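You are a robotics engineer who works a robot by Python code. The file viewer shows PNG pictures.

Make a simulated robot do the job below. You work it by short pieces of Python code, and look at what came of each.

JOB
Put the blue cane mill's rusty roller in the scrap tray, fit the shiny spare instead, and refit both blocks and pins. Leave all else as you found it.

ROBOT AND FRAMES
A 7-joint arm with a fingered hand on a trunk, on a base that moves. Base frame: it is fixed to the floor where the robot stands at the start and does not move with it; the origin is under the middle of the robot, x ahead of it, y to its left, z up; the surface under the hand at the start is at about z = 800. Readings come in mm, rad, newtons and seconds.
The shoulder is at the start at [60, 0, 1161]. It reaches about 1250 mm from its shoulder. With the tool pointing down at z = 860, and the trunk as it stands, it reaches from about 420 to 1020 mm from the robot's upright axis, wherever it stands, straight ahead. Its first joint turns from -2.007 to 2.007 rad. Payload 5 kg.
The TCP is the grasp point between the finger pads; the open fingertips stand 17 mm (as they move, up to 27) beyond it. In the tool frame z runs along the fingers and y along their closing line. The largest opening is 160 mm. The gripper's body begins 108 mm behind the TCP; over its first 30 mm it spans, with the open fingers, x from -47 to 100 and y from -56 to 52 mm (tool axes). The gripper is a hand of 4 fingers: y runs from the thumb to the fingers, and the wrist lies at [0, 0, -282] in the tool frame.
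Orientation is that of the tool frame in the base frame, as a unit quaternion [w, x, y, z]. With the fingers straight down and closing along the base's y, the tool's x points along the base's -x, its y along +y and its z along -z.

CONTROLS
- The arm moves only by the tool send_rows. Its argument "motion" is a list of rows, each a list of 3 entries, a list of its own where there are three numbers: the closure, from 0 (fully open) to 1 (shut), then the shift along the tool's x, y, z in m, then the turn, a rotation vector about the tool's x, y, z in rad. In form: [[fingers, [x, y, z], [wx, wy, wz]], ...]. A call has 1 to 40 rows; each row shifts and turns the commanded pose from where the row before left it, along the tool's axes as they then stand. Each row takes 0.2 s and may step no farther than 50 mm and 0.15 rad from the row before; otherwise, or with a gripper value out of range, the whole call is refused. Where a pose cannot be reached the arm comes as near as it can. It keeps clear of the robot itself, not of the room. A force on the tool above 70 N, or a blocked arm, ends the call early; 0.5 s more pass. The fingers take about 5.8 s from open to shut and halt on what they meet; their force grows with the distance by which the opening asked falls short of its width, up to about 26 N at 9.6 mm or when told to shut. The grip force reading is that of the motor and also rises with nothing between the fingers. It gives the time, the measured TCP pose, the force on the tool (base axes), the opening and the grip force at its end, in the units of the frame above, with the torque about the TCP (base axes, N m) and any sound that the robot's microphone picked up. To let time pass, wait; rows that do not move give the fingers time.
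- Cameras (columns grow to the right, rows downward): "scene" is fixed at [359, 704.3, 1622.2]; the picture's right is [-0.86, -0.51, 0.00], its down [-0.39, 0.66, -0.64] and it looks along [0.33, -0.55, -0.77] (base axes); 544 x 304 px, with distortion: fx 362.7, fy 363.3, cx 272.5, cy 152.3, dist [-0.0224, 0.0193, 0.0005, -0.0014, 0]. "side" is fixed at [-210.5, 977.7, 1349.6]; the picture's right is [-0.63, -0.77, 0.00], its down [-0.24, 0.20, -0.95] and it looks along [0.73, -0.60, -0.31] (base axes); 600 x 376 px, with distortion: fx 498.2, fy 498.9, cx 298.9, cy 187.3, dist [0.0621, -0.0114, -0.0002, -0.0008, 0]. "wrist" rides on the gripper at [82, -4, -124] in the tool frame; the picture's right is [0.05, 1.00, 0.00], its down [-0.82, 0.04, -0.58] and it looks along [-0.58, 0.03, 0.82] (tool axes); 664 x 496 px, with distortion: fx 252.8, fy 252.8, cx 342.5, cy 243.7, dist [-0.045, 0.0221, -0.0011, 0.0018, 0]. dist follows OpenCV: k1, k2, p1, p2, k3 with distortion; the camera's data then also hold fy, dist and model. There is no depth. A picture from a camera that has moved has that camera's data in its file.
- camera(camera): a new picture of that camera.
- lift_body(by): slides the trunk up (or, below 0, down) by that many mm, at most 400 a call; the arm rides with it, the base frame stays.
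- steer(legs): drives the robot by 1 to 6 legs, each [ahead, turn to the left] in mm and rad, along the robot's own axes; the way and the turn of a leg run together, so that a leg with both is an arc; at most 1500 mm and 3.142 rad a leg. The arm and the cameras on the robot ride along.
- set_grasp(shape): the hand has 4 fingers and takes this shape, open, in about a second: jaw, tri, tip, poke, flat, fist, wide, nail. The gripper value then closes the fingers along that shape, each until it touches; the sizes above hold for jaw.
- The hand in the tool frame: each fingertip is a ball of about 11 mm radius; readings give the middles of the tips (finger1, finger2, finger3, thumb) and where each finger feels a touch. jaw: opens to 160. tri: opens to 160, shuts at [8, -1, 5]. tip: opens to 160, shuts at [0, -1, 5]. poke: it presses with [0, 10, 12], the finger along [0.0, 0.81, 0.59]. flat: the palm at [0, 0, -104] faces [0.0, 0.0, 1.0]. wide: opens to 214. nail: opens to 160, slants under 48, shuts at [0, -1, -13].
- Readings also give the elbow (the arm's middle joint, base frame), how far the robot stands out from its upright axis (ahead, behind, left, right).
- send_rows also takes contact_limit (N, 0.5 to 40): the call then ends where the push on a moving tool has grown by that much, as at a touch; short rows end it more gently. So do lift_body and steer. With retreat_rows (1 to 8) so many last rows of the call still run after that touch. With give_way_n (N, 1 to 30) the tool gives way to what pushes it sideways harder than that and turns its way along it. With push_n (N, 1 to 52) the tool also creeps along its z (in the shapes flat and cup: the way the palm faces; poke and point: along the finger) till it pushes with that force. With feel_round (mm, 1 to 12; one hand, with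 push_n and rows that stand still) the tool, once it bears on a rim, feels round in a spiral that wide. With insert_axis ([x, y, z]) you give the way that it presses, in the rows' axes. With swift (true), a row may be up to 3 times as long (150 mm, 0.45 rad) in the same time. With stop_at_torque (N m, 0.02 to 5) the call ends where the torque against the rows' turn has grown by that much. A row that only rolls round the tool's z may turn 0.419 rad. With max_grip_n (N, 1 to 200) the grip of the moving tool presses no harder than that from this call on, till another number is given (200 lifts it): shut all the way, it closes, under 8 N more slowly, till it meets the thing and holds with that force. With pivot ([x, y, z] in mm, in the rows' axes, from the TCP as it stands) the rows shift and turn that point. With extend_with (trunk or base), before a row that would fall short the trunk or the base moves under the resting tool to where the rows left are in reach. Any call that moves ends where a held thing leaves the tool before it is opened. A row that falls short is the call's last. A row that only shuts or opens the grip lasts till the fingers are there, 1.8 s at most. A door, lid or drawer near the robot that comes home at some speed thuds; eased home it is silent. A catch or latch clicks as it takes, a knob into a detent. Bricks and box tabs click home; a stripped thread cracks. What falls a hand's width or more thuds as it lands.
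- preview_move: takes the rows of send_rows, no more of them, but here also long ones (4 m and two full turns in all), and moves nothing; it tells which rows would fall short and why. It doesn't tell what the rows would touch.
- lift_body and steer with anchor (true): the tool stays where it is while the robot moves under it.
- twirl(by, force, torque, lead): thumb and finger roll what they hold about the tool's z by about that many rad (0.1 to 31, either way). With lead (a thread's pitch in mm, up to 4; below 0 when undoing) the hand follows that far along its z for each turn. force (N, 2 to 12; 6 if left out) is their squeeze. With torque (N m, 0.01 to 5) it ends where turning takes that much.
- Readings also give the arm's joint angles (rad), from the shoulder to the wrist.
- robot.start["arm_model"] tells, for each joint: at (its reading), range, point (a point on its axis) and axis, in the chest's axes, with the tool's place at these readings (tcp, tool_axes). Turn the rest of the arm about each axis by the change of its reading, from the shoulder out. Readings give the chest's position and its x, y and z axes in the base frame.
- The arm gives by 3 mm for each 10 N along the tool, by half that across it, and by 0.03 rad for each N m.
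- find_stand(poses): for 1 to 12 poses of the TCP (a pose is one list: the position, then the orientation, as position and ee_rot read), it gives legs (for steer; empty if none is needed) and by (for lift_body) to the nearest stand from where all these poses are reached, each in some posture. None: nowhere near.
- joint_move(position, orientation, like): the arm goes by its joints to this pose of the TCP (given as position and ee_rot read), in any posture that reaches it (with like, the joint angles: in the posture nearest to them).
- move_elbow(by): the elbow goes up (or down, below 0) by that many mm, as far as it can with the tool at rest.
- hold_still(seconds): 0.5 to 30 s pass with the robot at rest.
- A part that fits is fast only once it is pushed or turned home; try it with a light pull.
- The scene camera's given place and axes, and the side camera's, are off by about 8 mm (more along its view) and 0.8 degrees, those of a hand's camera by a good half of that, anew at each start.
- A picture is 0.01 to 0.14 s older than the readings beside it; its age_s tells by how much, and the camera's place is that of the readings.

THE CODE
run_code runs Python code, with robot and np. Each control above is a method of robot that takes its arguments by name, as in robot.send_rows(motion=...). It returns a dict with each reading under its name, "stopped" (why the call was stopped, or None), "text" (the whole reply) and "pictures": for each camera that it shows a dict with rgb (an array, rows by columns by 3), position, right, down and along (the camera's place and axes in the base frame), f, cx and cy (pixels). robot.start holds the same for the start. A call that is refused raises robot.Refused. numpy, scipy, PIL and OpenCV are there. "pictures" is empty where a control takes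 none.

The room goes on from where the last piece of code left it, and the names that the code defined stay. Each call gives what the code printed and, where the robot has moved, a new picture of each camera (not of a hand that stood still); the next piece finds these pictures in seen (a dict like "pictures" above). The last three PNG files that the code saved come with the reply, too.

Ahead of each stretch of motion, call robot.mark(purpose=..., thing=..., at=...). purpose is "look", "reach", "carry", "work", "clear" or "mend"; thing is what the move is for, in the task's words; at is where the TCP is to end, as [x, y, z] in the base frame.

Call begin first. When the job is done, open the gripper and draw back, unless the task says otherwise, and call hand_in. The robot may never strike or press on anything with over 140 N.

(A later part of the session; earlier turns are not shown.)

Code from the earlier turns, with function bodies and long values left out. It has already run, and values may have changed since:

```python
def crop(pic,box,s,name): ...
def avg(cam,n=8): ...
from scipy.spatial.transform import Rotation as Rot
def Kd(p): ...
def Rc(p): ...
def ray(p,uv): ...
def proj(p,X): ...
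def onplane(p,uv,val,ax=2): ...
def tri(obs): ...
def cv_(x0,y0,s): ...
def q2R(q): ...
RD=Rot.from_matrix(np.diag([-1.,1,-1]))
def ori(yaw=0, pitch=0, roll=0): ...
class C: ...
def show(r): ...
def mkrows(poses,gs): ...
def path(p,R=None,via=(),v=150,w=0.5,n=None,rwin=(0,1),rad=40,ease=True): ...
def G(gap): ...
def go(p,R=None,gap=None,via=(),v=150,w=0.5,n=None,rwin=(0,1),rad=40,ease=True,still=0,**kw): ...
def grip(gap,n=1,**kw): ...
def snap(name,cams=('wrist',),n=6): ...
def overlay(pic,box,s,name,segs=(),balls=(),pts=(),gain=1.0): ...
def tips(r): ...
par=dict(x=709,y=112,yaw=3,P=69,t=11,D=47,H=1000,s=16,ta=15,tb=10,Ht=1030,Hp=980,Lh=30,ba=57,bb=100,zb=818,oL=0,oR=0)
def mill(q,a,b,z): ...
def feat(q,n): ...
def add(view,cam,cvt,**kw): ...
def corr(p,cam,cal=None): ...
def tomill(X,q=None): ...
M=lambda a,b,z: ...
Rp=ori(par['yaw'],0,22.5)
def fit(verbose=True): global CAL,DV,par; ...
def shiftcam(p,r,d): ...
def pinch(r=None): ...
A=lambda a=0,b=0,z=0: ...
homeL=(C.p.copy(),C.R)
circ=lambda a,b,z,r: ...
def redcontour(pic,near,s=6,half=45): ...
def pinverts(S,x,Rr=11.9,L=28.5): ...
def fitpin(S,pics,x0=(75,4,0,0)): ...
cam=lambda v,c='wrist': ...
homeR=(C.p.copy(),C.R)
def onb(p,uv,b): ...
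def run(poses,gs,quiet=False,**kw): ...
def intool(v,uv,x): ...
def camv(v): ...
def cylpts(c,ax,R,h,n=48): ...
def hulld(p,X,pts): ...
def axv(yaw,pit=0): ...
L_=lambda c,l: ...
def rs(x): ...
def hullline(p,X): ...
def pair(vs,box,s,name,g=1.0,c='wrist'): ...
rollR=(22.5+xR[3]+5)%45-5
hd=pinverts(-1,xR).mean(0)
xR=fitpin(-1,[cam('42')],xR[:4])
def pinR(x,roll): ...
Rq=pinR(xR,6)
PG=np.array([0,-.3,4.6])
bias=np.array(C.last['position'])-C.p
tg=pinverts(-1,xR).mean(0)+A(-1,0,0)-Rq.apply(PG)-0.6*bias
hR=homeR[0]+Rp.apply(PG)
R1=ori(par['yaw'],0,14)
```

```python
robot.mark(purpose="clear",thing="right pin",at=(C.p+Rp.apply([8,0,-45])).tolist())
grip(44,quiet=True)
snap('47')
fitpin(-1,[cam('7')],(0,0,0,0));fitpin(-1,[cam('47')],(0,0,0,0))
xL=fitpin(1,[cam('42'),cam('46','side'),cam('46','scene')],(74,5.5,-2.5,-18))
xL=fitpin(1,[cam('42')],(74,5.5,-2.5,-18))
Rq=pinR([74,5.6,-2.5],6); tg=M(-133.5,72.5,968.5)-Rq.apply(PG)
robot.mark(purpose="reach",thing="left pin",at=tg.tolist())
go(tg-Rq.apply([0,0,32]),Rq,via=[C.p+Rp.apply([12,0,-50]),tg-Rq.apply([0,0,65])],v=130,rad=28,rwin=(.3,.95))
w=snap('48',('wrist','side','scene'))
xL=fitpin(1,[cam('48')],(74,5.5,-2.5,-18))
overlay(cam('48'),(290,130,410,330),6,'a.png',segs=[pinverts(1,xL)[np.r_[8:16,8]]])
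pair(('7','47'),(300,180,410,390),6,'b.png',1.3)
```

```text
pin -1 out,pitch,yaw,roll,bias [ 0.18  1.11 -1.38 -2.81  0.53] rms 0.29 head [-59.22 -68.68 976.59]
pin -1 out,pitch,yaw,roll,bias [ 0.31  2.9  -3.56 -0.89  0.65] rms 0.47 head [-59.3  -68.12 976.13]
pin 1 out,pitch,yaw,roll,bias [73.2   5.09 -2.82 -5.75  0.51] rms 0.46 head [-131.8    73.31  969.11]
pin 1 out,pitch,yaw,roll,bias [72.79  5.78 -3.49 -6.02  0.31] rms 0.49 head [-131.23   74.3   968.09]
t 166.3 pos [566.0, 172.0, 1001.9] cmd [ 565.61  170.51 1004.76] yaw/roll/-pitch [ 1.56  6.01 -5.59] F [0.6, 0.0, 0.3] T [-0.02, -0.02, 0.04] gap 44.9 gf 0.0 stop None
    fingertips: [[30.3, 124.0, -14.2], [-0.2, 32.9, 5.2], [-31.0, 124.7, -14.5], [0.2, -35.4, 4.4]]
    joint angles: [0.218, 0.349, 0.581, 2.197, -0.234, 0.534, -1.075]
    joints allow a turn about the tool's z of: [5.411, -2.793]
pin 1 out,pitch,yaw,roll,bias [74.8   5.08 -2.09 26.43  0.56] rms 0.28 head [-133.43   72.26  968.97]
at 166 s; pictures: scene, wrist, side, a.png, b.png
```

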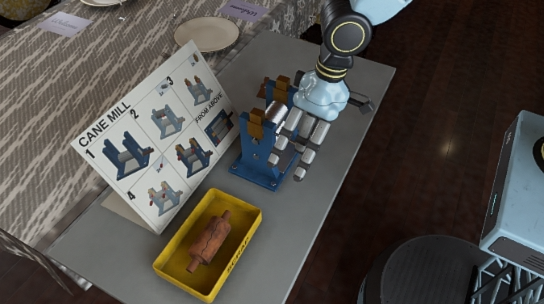

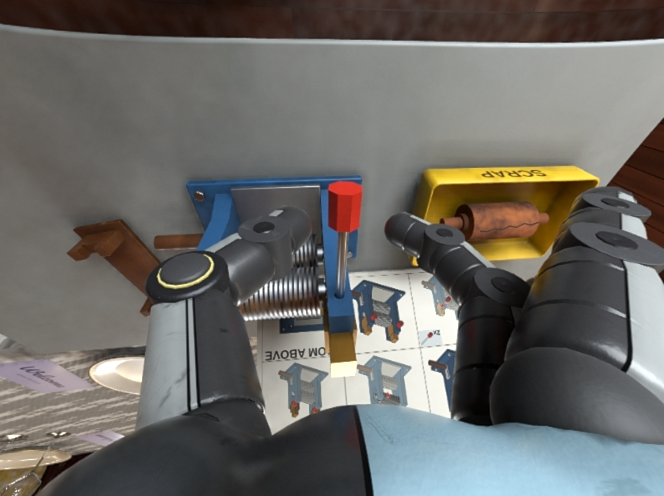

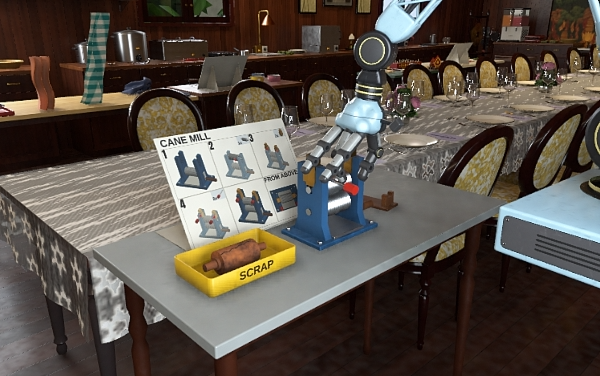

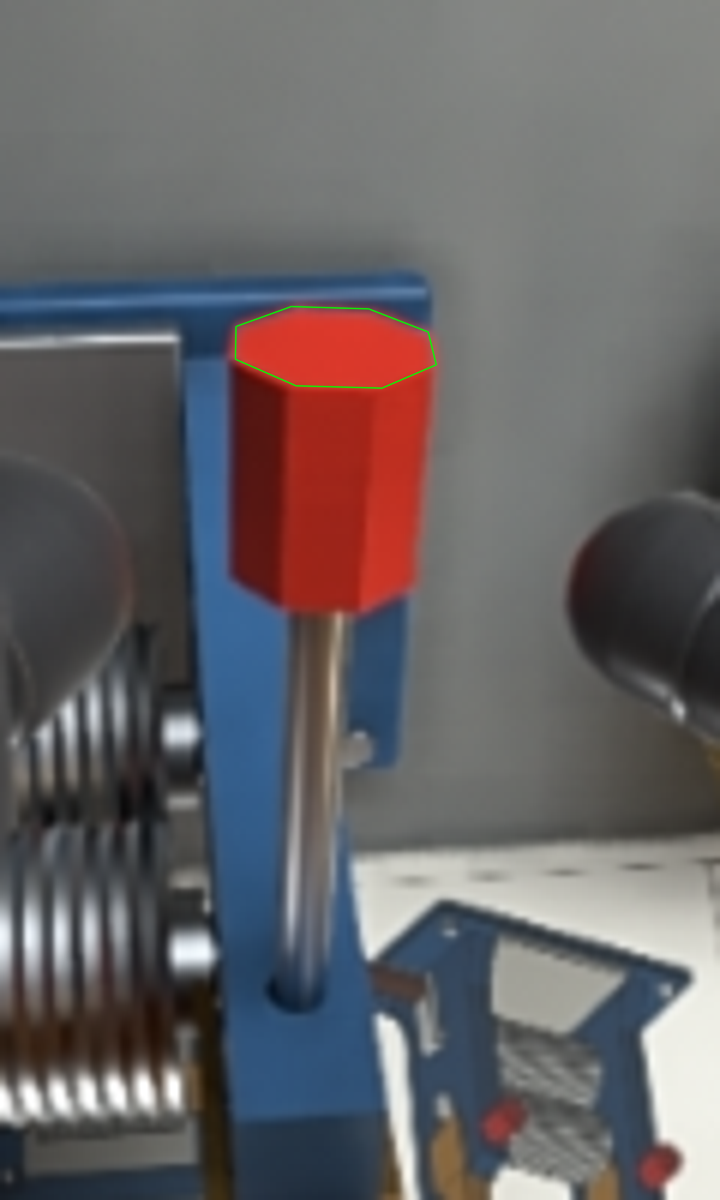

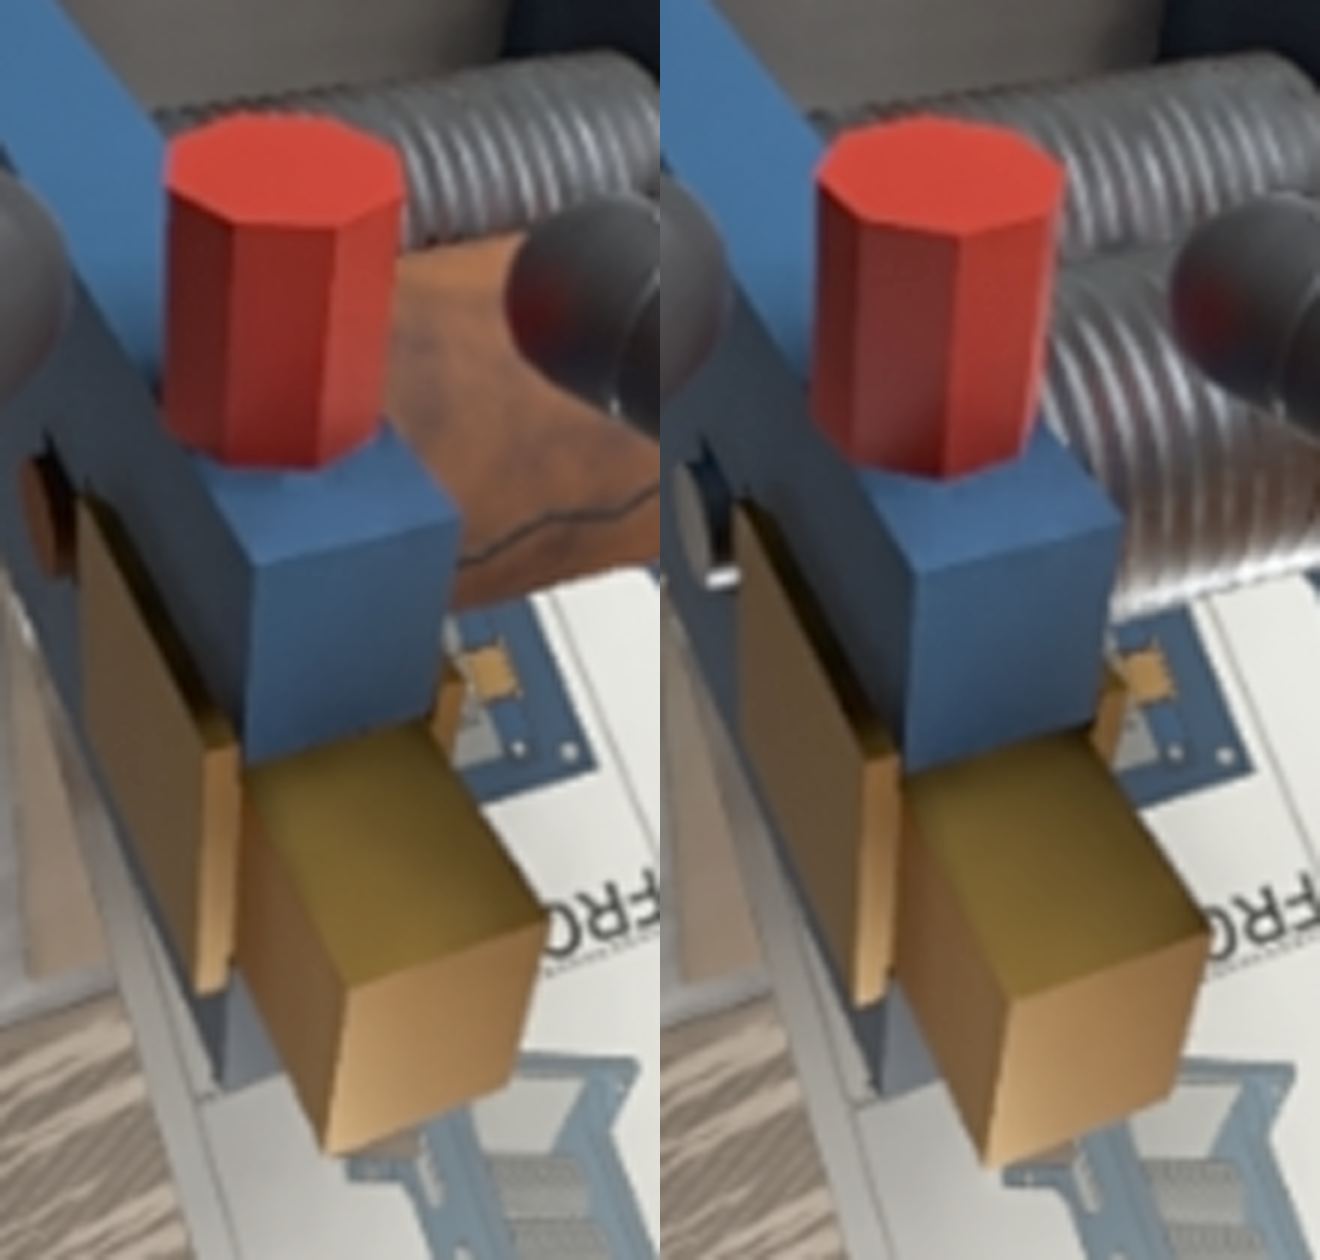

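```python
Rq=pinR([0,5.4,-2.2],5)
tg=pinverts(1,xL).mean(0)+A(-1,0,0)-Rq.apply(PG)+[0,-.3,.6]
go(tg,Rq,v=50,quiet=True)
grip(0,max_grip_n=22)
snap('49')
if 16<C.last['finger_gap']<23:
    hL=homeL[0]+Rp.apply(PG)+A(0,-.3,0)
    robot.mark(purpose="work",thing="left pin",at=homeL[0].tolist())
    go(hL+A(-73,0,0)-R1.apply(PG),R1,n=4,quiet=True)
    go(hL+A(4,0,0)-Rp.apply(PG),Rp,v=20,ease=False,rwin=(0,.7),contact_limit=12)
w=snap('50',('wrist','side','scene')); pair(('49','50','3'),(290,170,410,390),4,'a.png',1.2); print(pinch())
```

```text
t 169.8 pos [568.5, 176.1, 973.0] cmd [567.76 173.39 974.16] yaw/roll/-pitch [ 1.74  5.08 -5.58] F [-0.3, -0.3, -0.2] T [0.01, -0.01, -0.05] gap 18.7 gf 22.0 stop None
    mean force: [0.01, -0.03, 0.1]
    fingertips: [[30.1, 105.8, -0.1], [0.2, 19.5, 6.3], [-30.6, 110.5, -4.3], [0.1, -19.3, 3.4]]
    touch: [-, [0.2, 13.2, 6.1], -, [0.6, -9.9, 3.1]]
    joint angles: [0.152, 0.401, 0.525, 2.199, -0.304, 0.49, -1.011]
    joints allow a turn about the tool's z of: [5.411, -2.793]
t 175.9 pos [643.5, 175.3, 980.9] cmd [643.56 174.2  981.59] yaw/roll/-pitch [ 3.67 22.27  0.33] F [-2.0, -5.4, 0.5] T [0.02, -0.02, -0.01] gap 18.6 gf 22.0 stop stopped in row 20: the force on the tool changed by as much as was asked; the commanded pose now lies on the row's line, as far along as the tool got
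    fingertips: [[30.1, 105.8, -0.1], [0.1, 18.6, 6.3], [-29.9, 99.1, 2.2], [-0.9, -20.3, 3.3]]
    touch: [-, [0.2, 10.9, 5.4], -, [0.0, -11.1, 2.8]]
    joint angles: [0.489, 0.637, 0.773, 1.976, -0.068, 0.644, -1.415]
    joints allow a turn about the tool's z of: [5.236, -2.443]
    stopped in row 20: the force on the tool changed by as much as was asked; the commanded pose now lies on the row's line, as far along as the tool got
[-59.2   70.05 975.82]
at 176 s; pictures: scene, wrist, side, a.png
```

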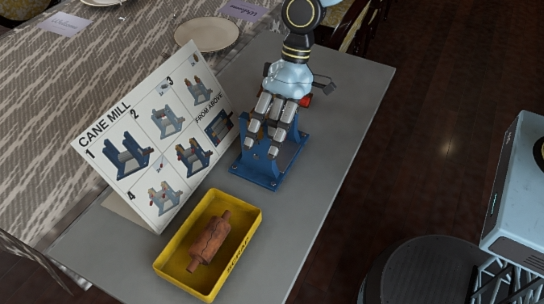

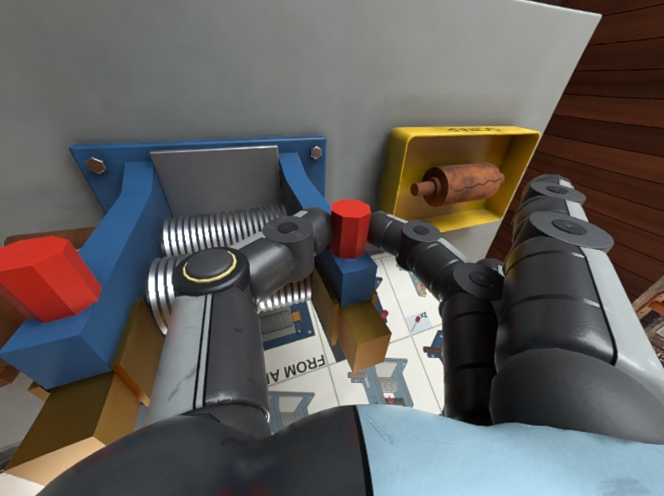

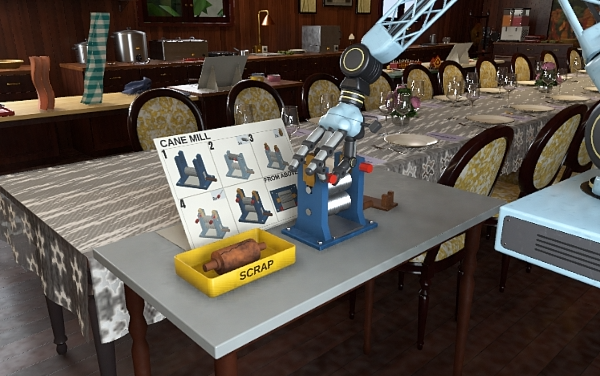

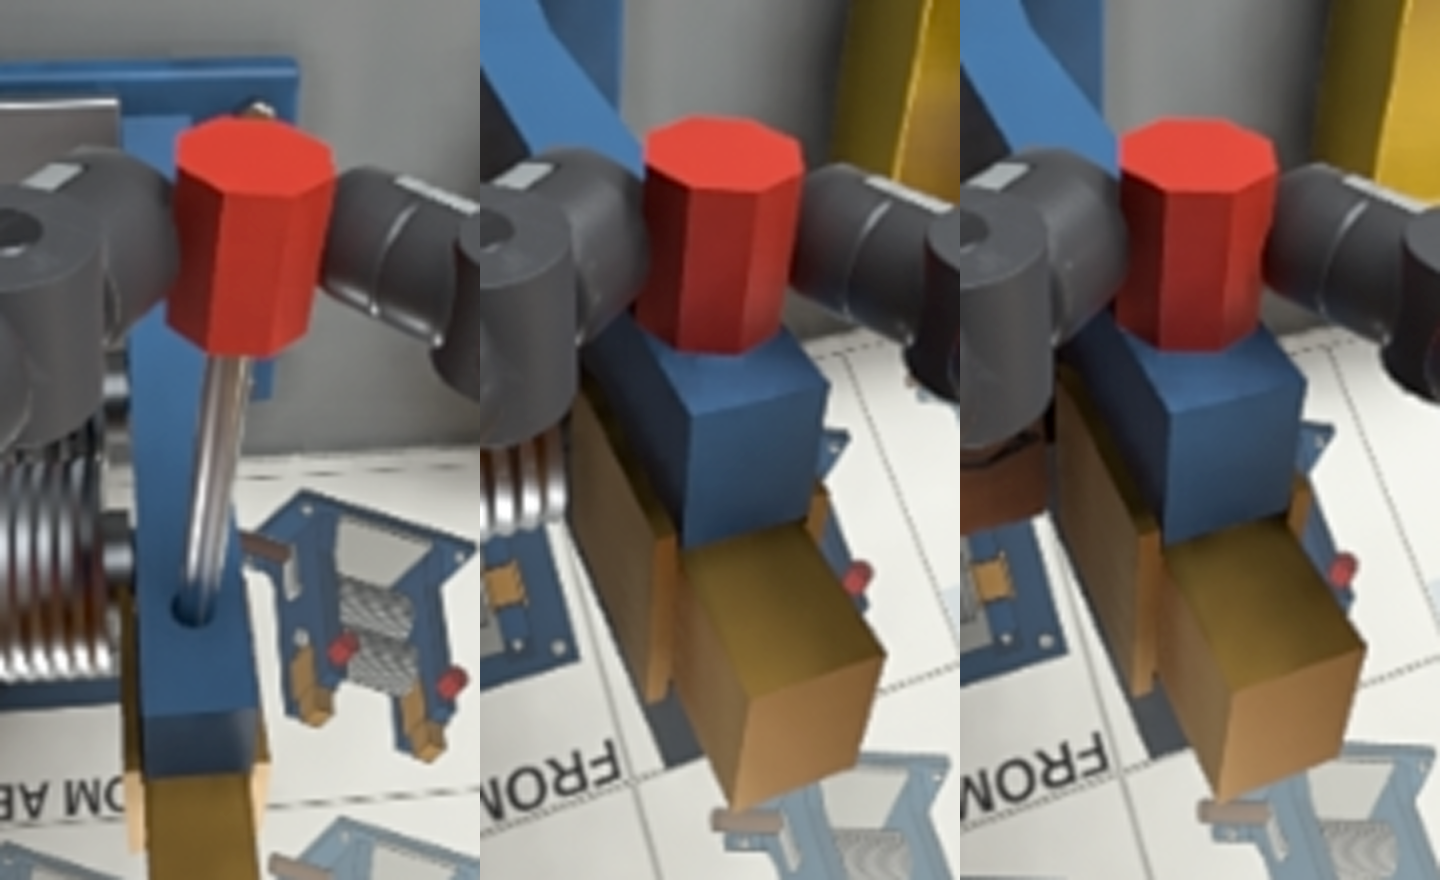

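```python
robot.mark(purpose="clear",thing="left pin",at=[590,90,1150])
grip(46,quiet=True)
snap('51')
go([590,90,1150],ori(3),gap=160,via=[C.p+Rp.apply([6,0,-60])],n=16,rwin=(.25,1),still=5)
w=snap('52',('wrist','side','scene'))
for v in('1','52'):
    for S in(1,-1): fitpin(S,[cam(v)],(0,0,0,0))
pair(('0','52'),(215,60,330,200),6,'a.png',1.3,'scene')
pair(('0','52'),(275,135,405,255),5.5,'b.png',1.1,'side')
pair(('2','51'),(300,180,410,390),6,'c.png',1.3)
```

```text
t 182.8 pos [592.2, 93.0, 1149.3] cmd [ 590.   90. 1150.] yaw/roll/-pitch [ 2.98  0.11 -0.12] F [-0.8, -0.3, -0.7] T [-0.02, 0.0, 0.01] gap 159.9 gf 0.0 stop None
    mean force: [-0.24, -0.19, 0.23]
    fingertips: [[29.8, 125.7, -14.7], [0.2, 91.1, 6.9], [-29.7, 122.3, -12.7], [-0.1, -92.7, 4.6]]
    joint angles: [0.494, 0.225, 0.757, 1.972, -0.18, 1.007, -1.278]
    joints allow a turn about the tool's z of: [4.363, -2.618]
pin 1 out,pitch,yaw,roll,bias [0.34 5.98 0.24 1.98 0.55] rms 0.48 head [-59.31  68.97 975.35]
pin -1 out,pitch,yaw,roll,bias [  1.39   0.47   3.43 -19.04   0.52] rms 0.36 head [-60.41 -69.96 976.74]
pin 1 out,pitch,yaw,roll,bias [ 1.54  3.76 -0.29 -4.56  0.73] rms 0.35 head [-60.55  69.1  975.83]
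pin -1 out,pitch,yaw,roll,bias [  3.45  -7.53   3.19 -23.66   0.78] rms 0.44 head [-62.31 -70.   979.18]
at 183 s; pictures: scene, wrist, side, a.png, b.png, c.png
```

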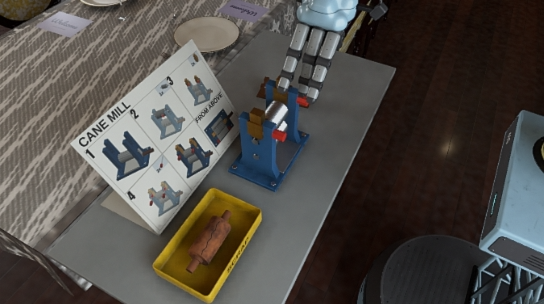

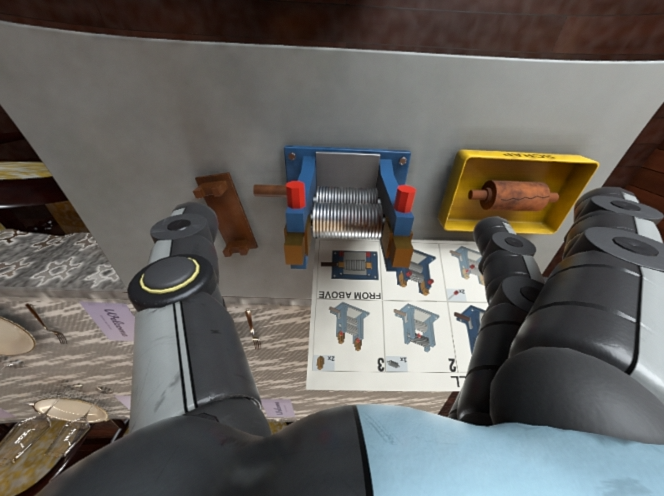

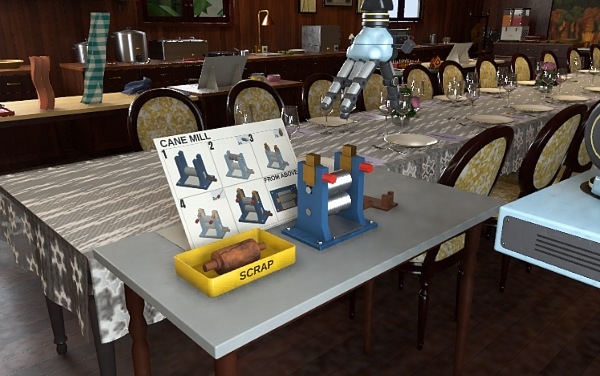

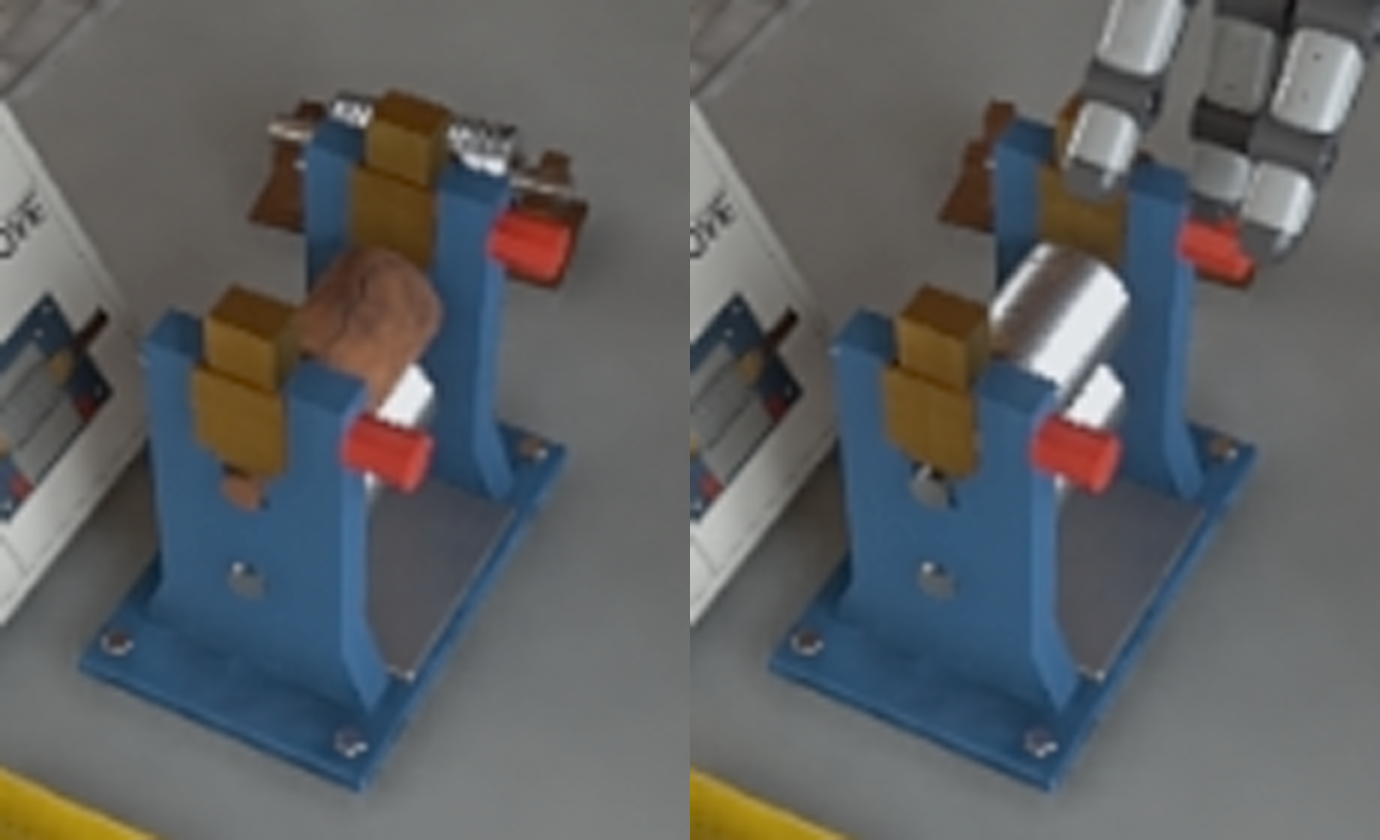

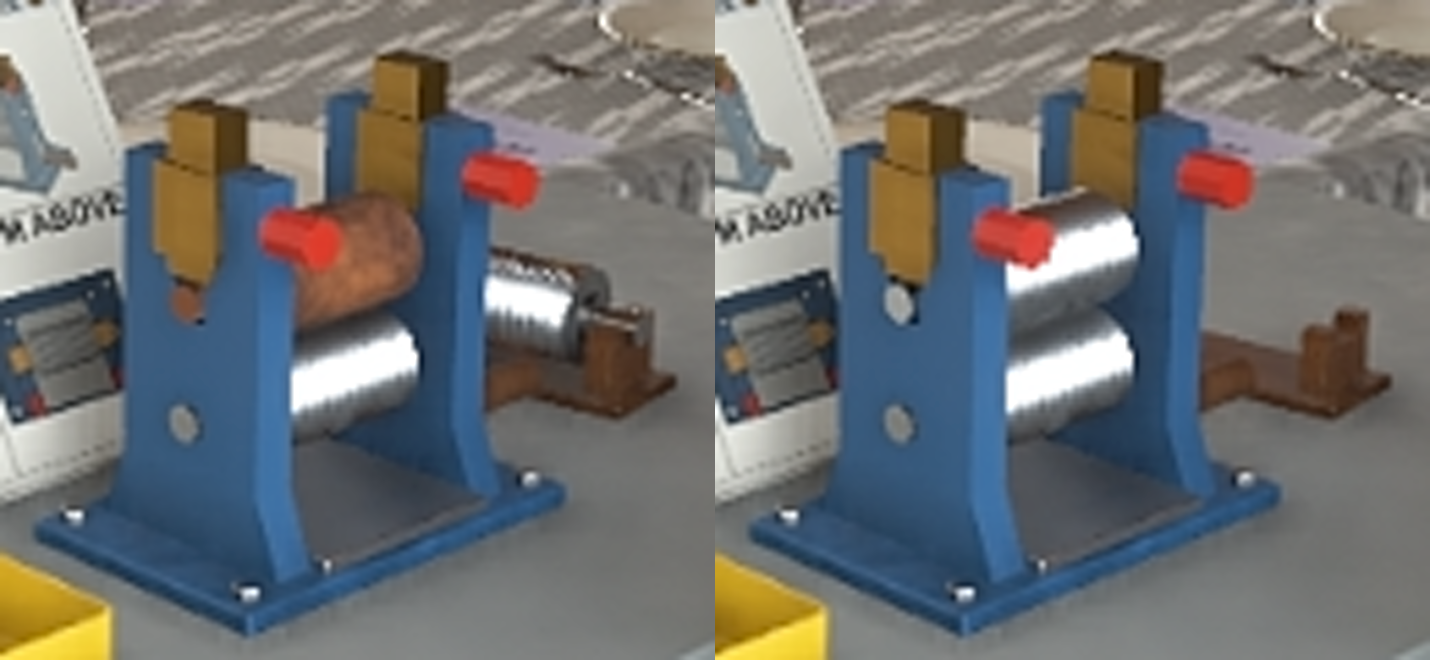

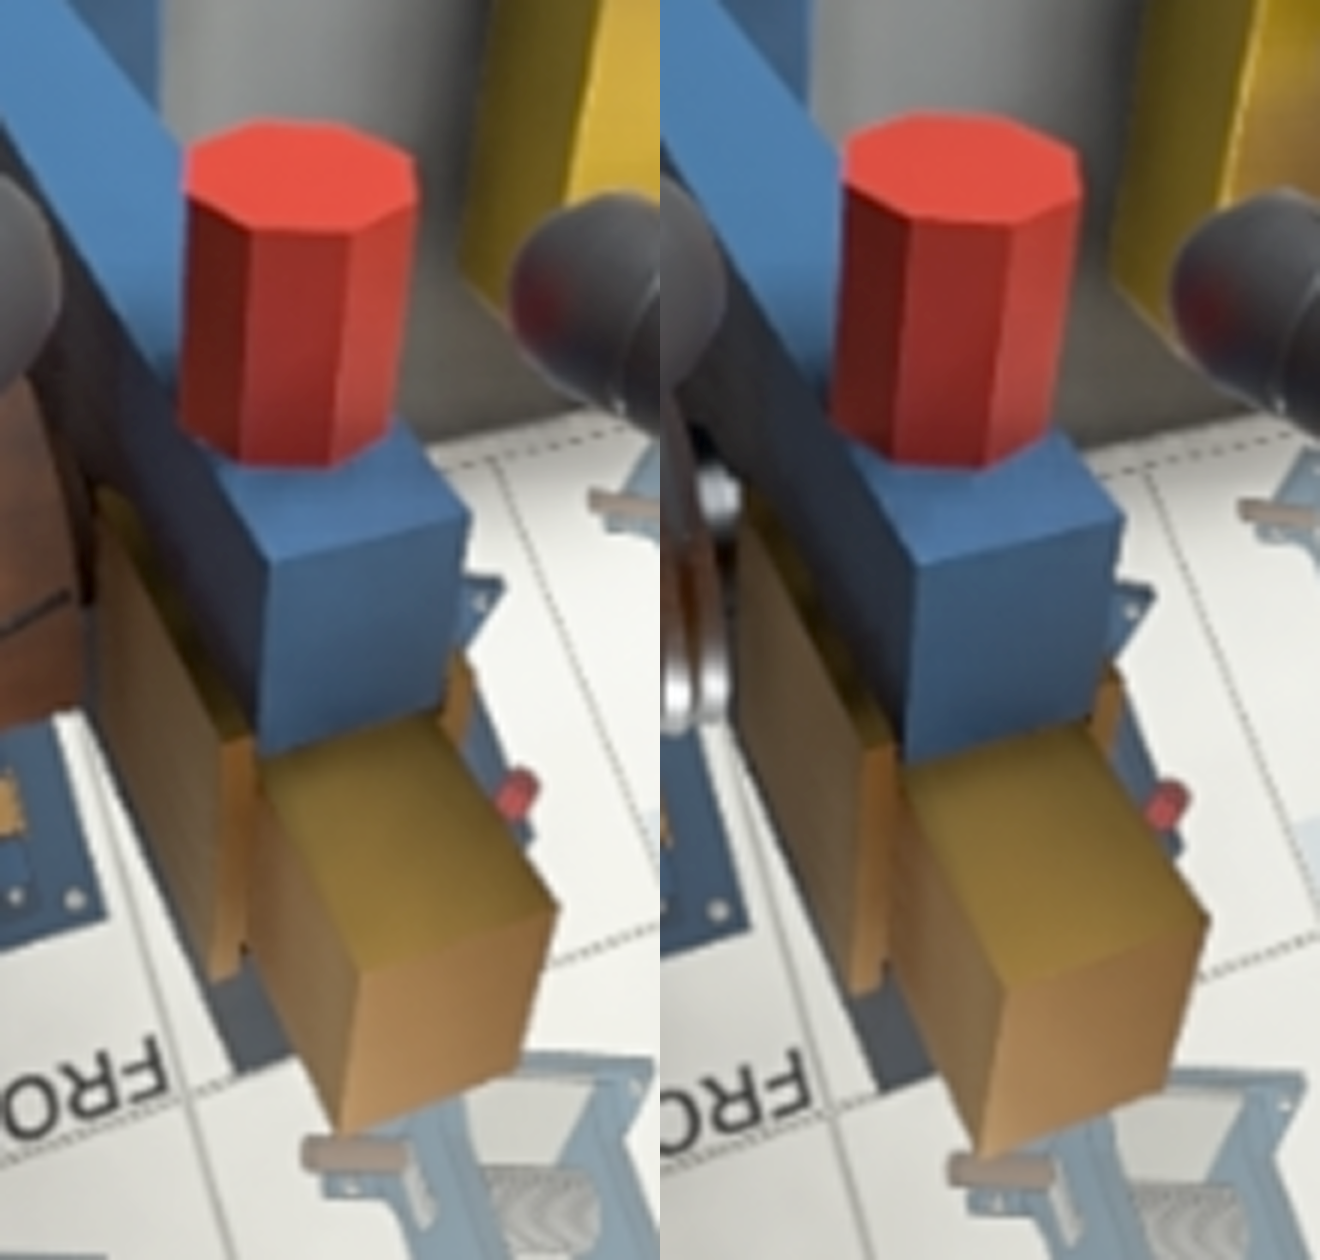

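Request:
hand_in()

```text
Handed in.
```

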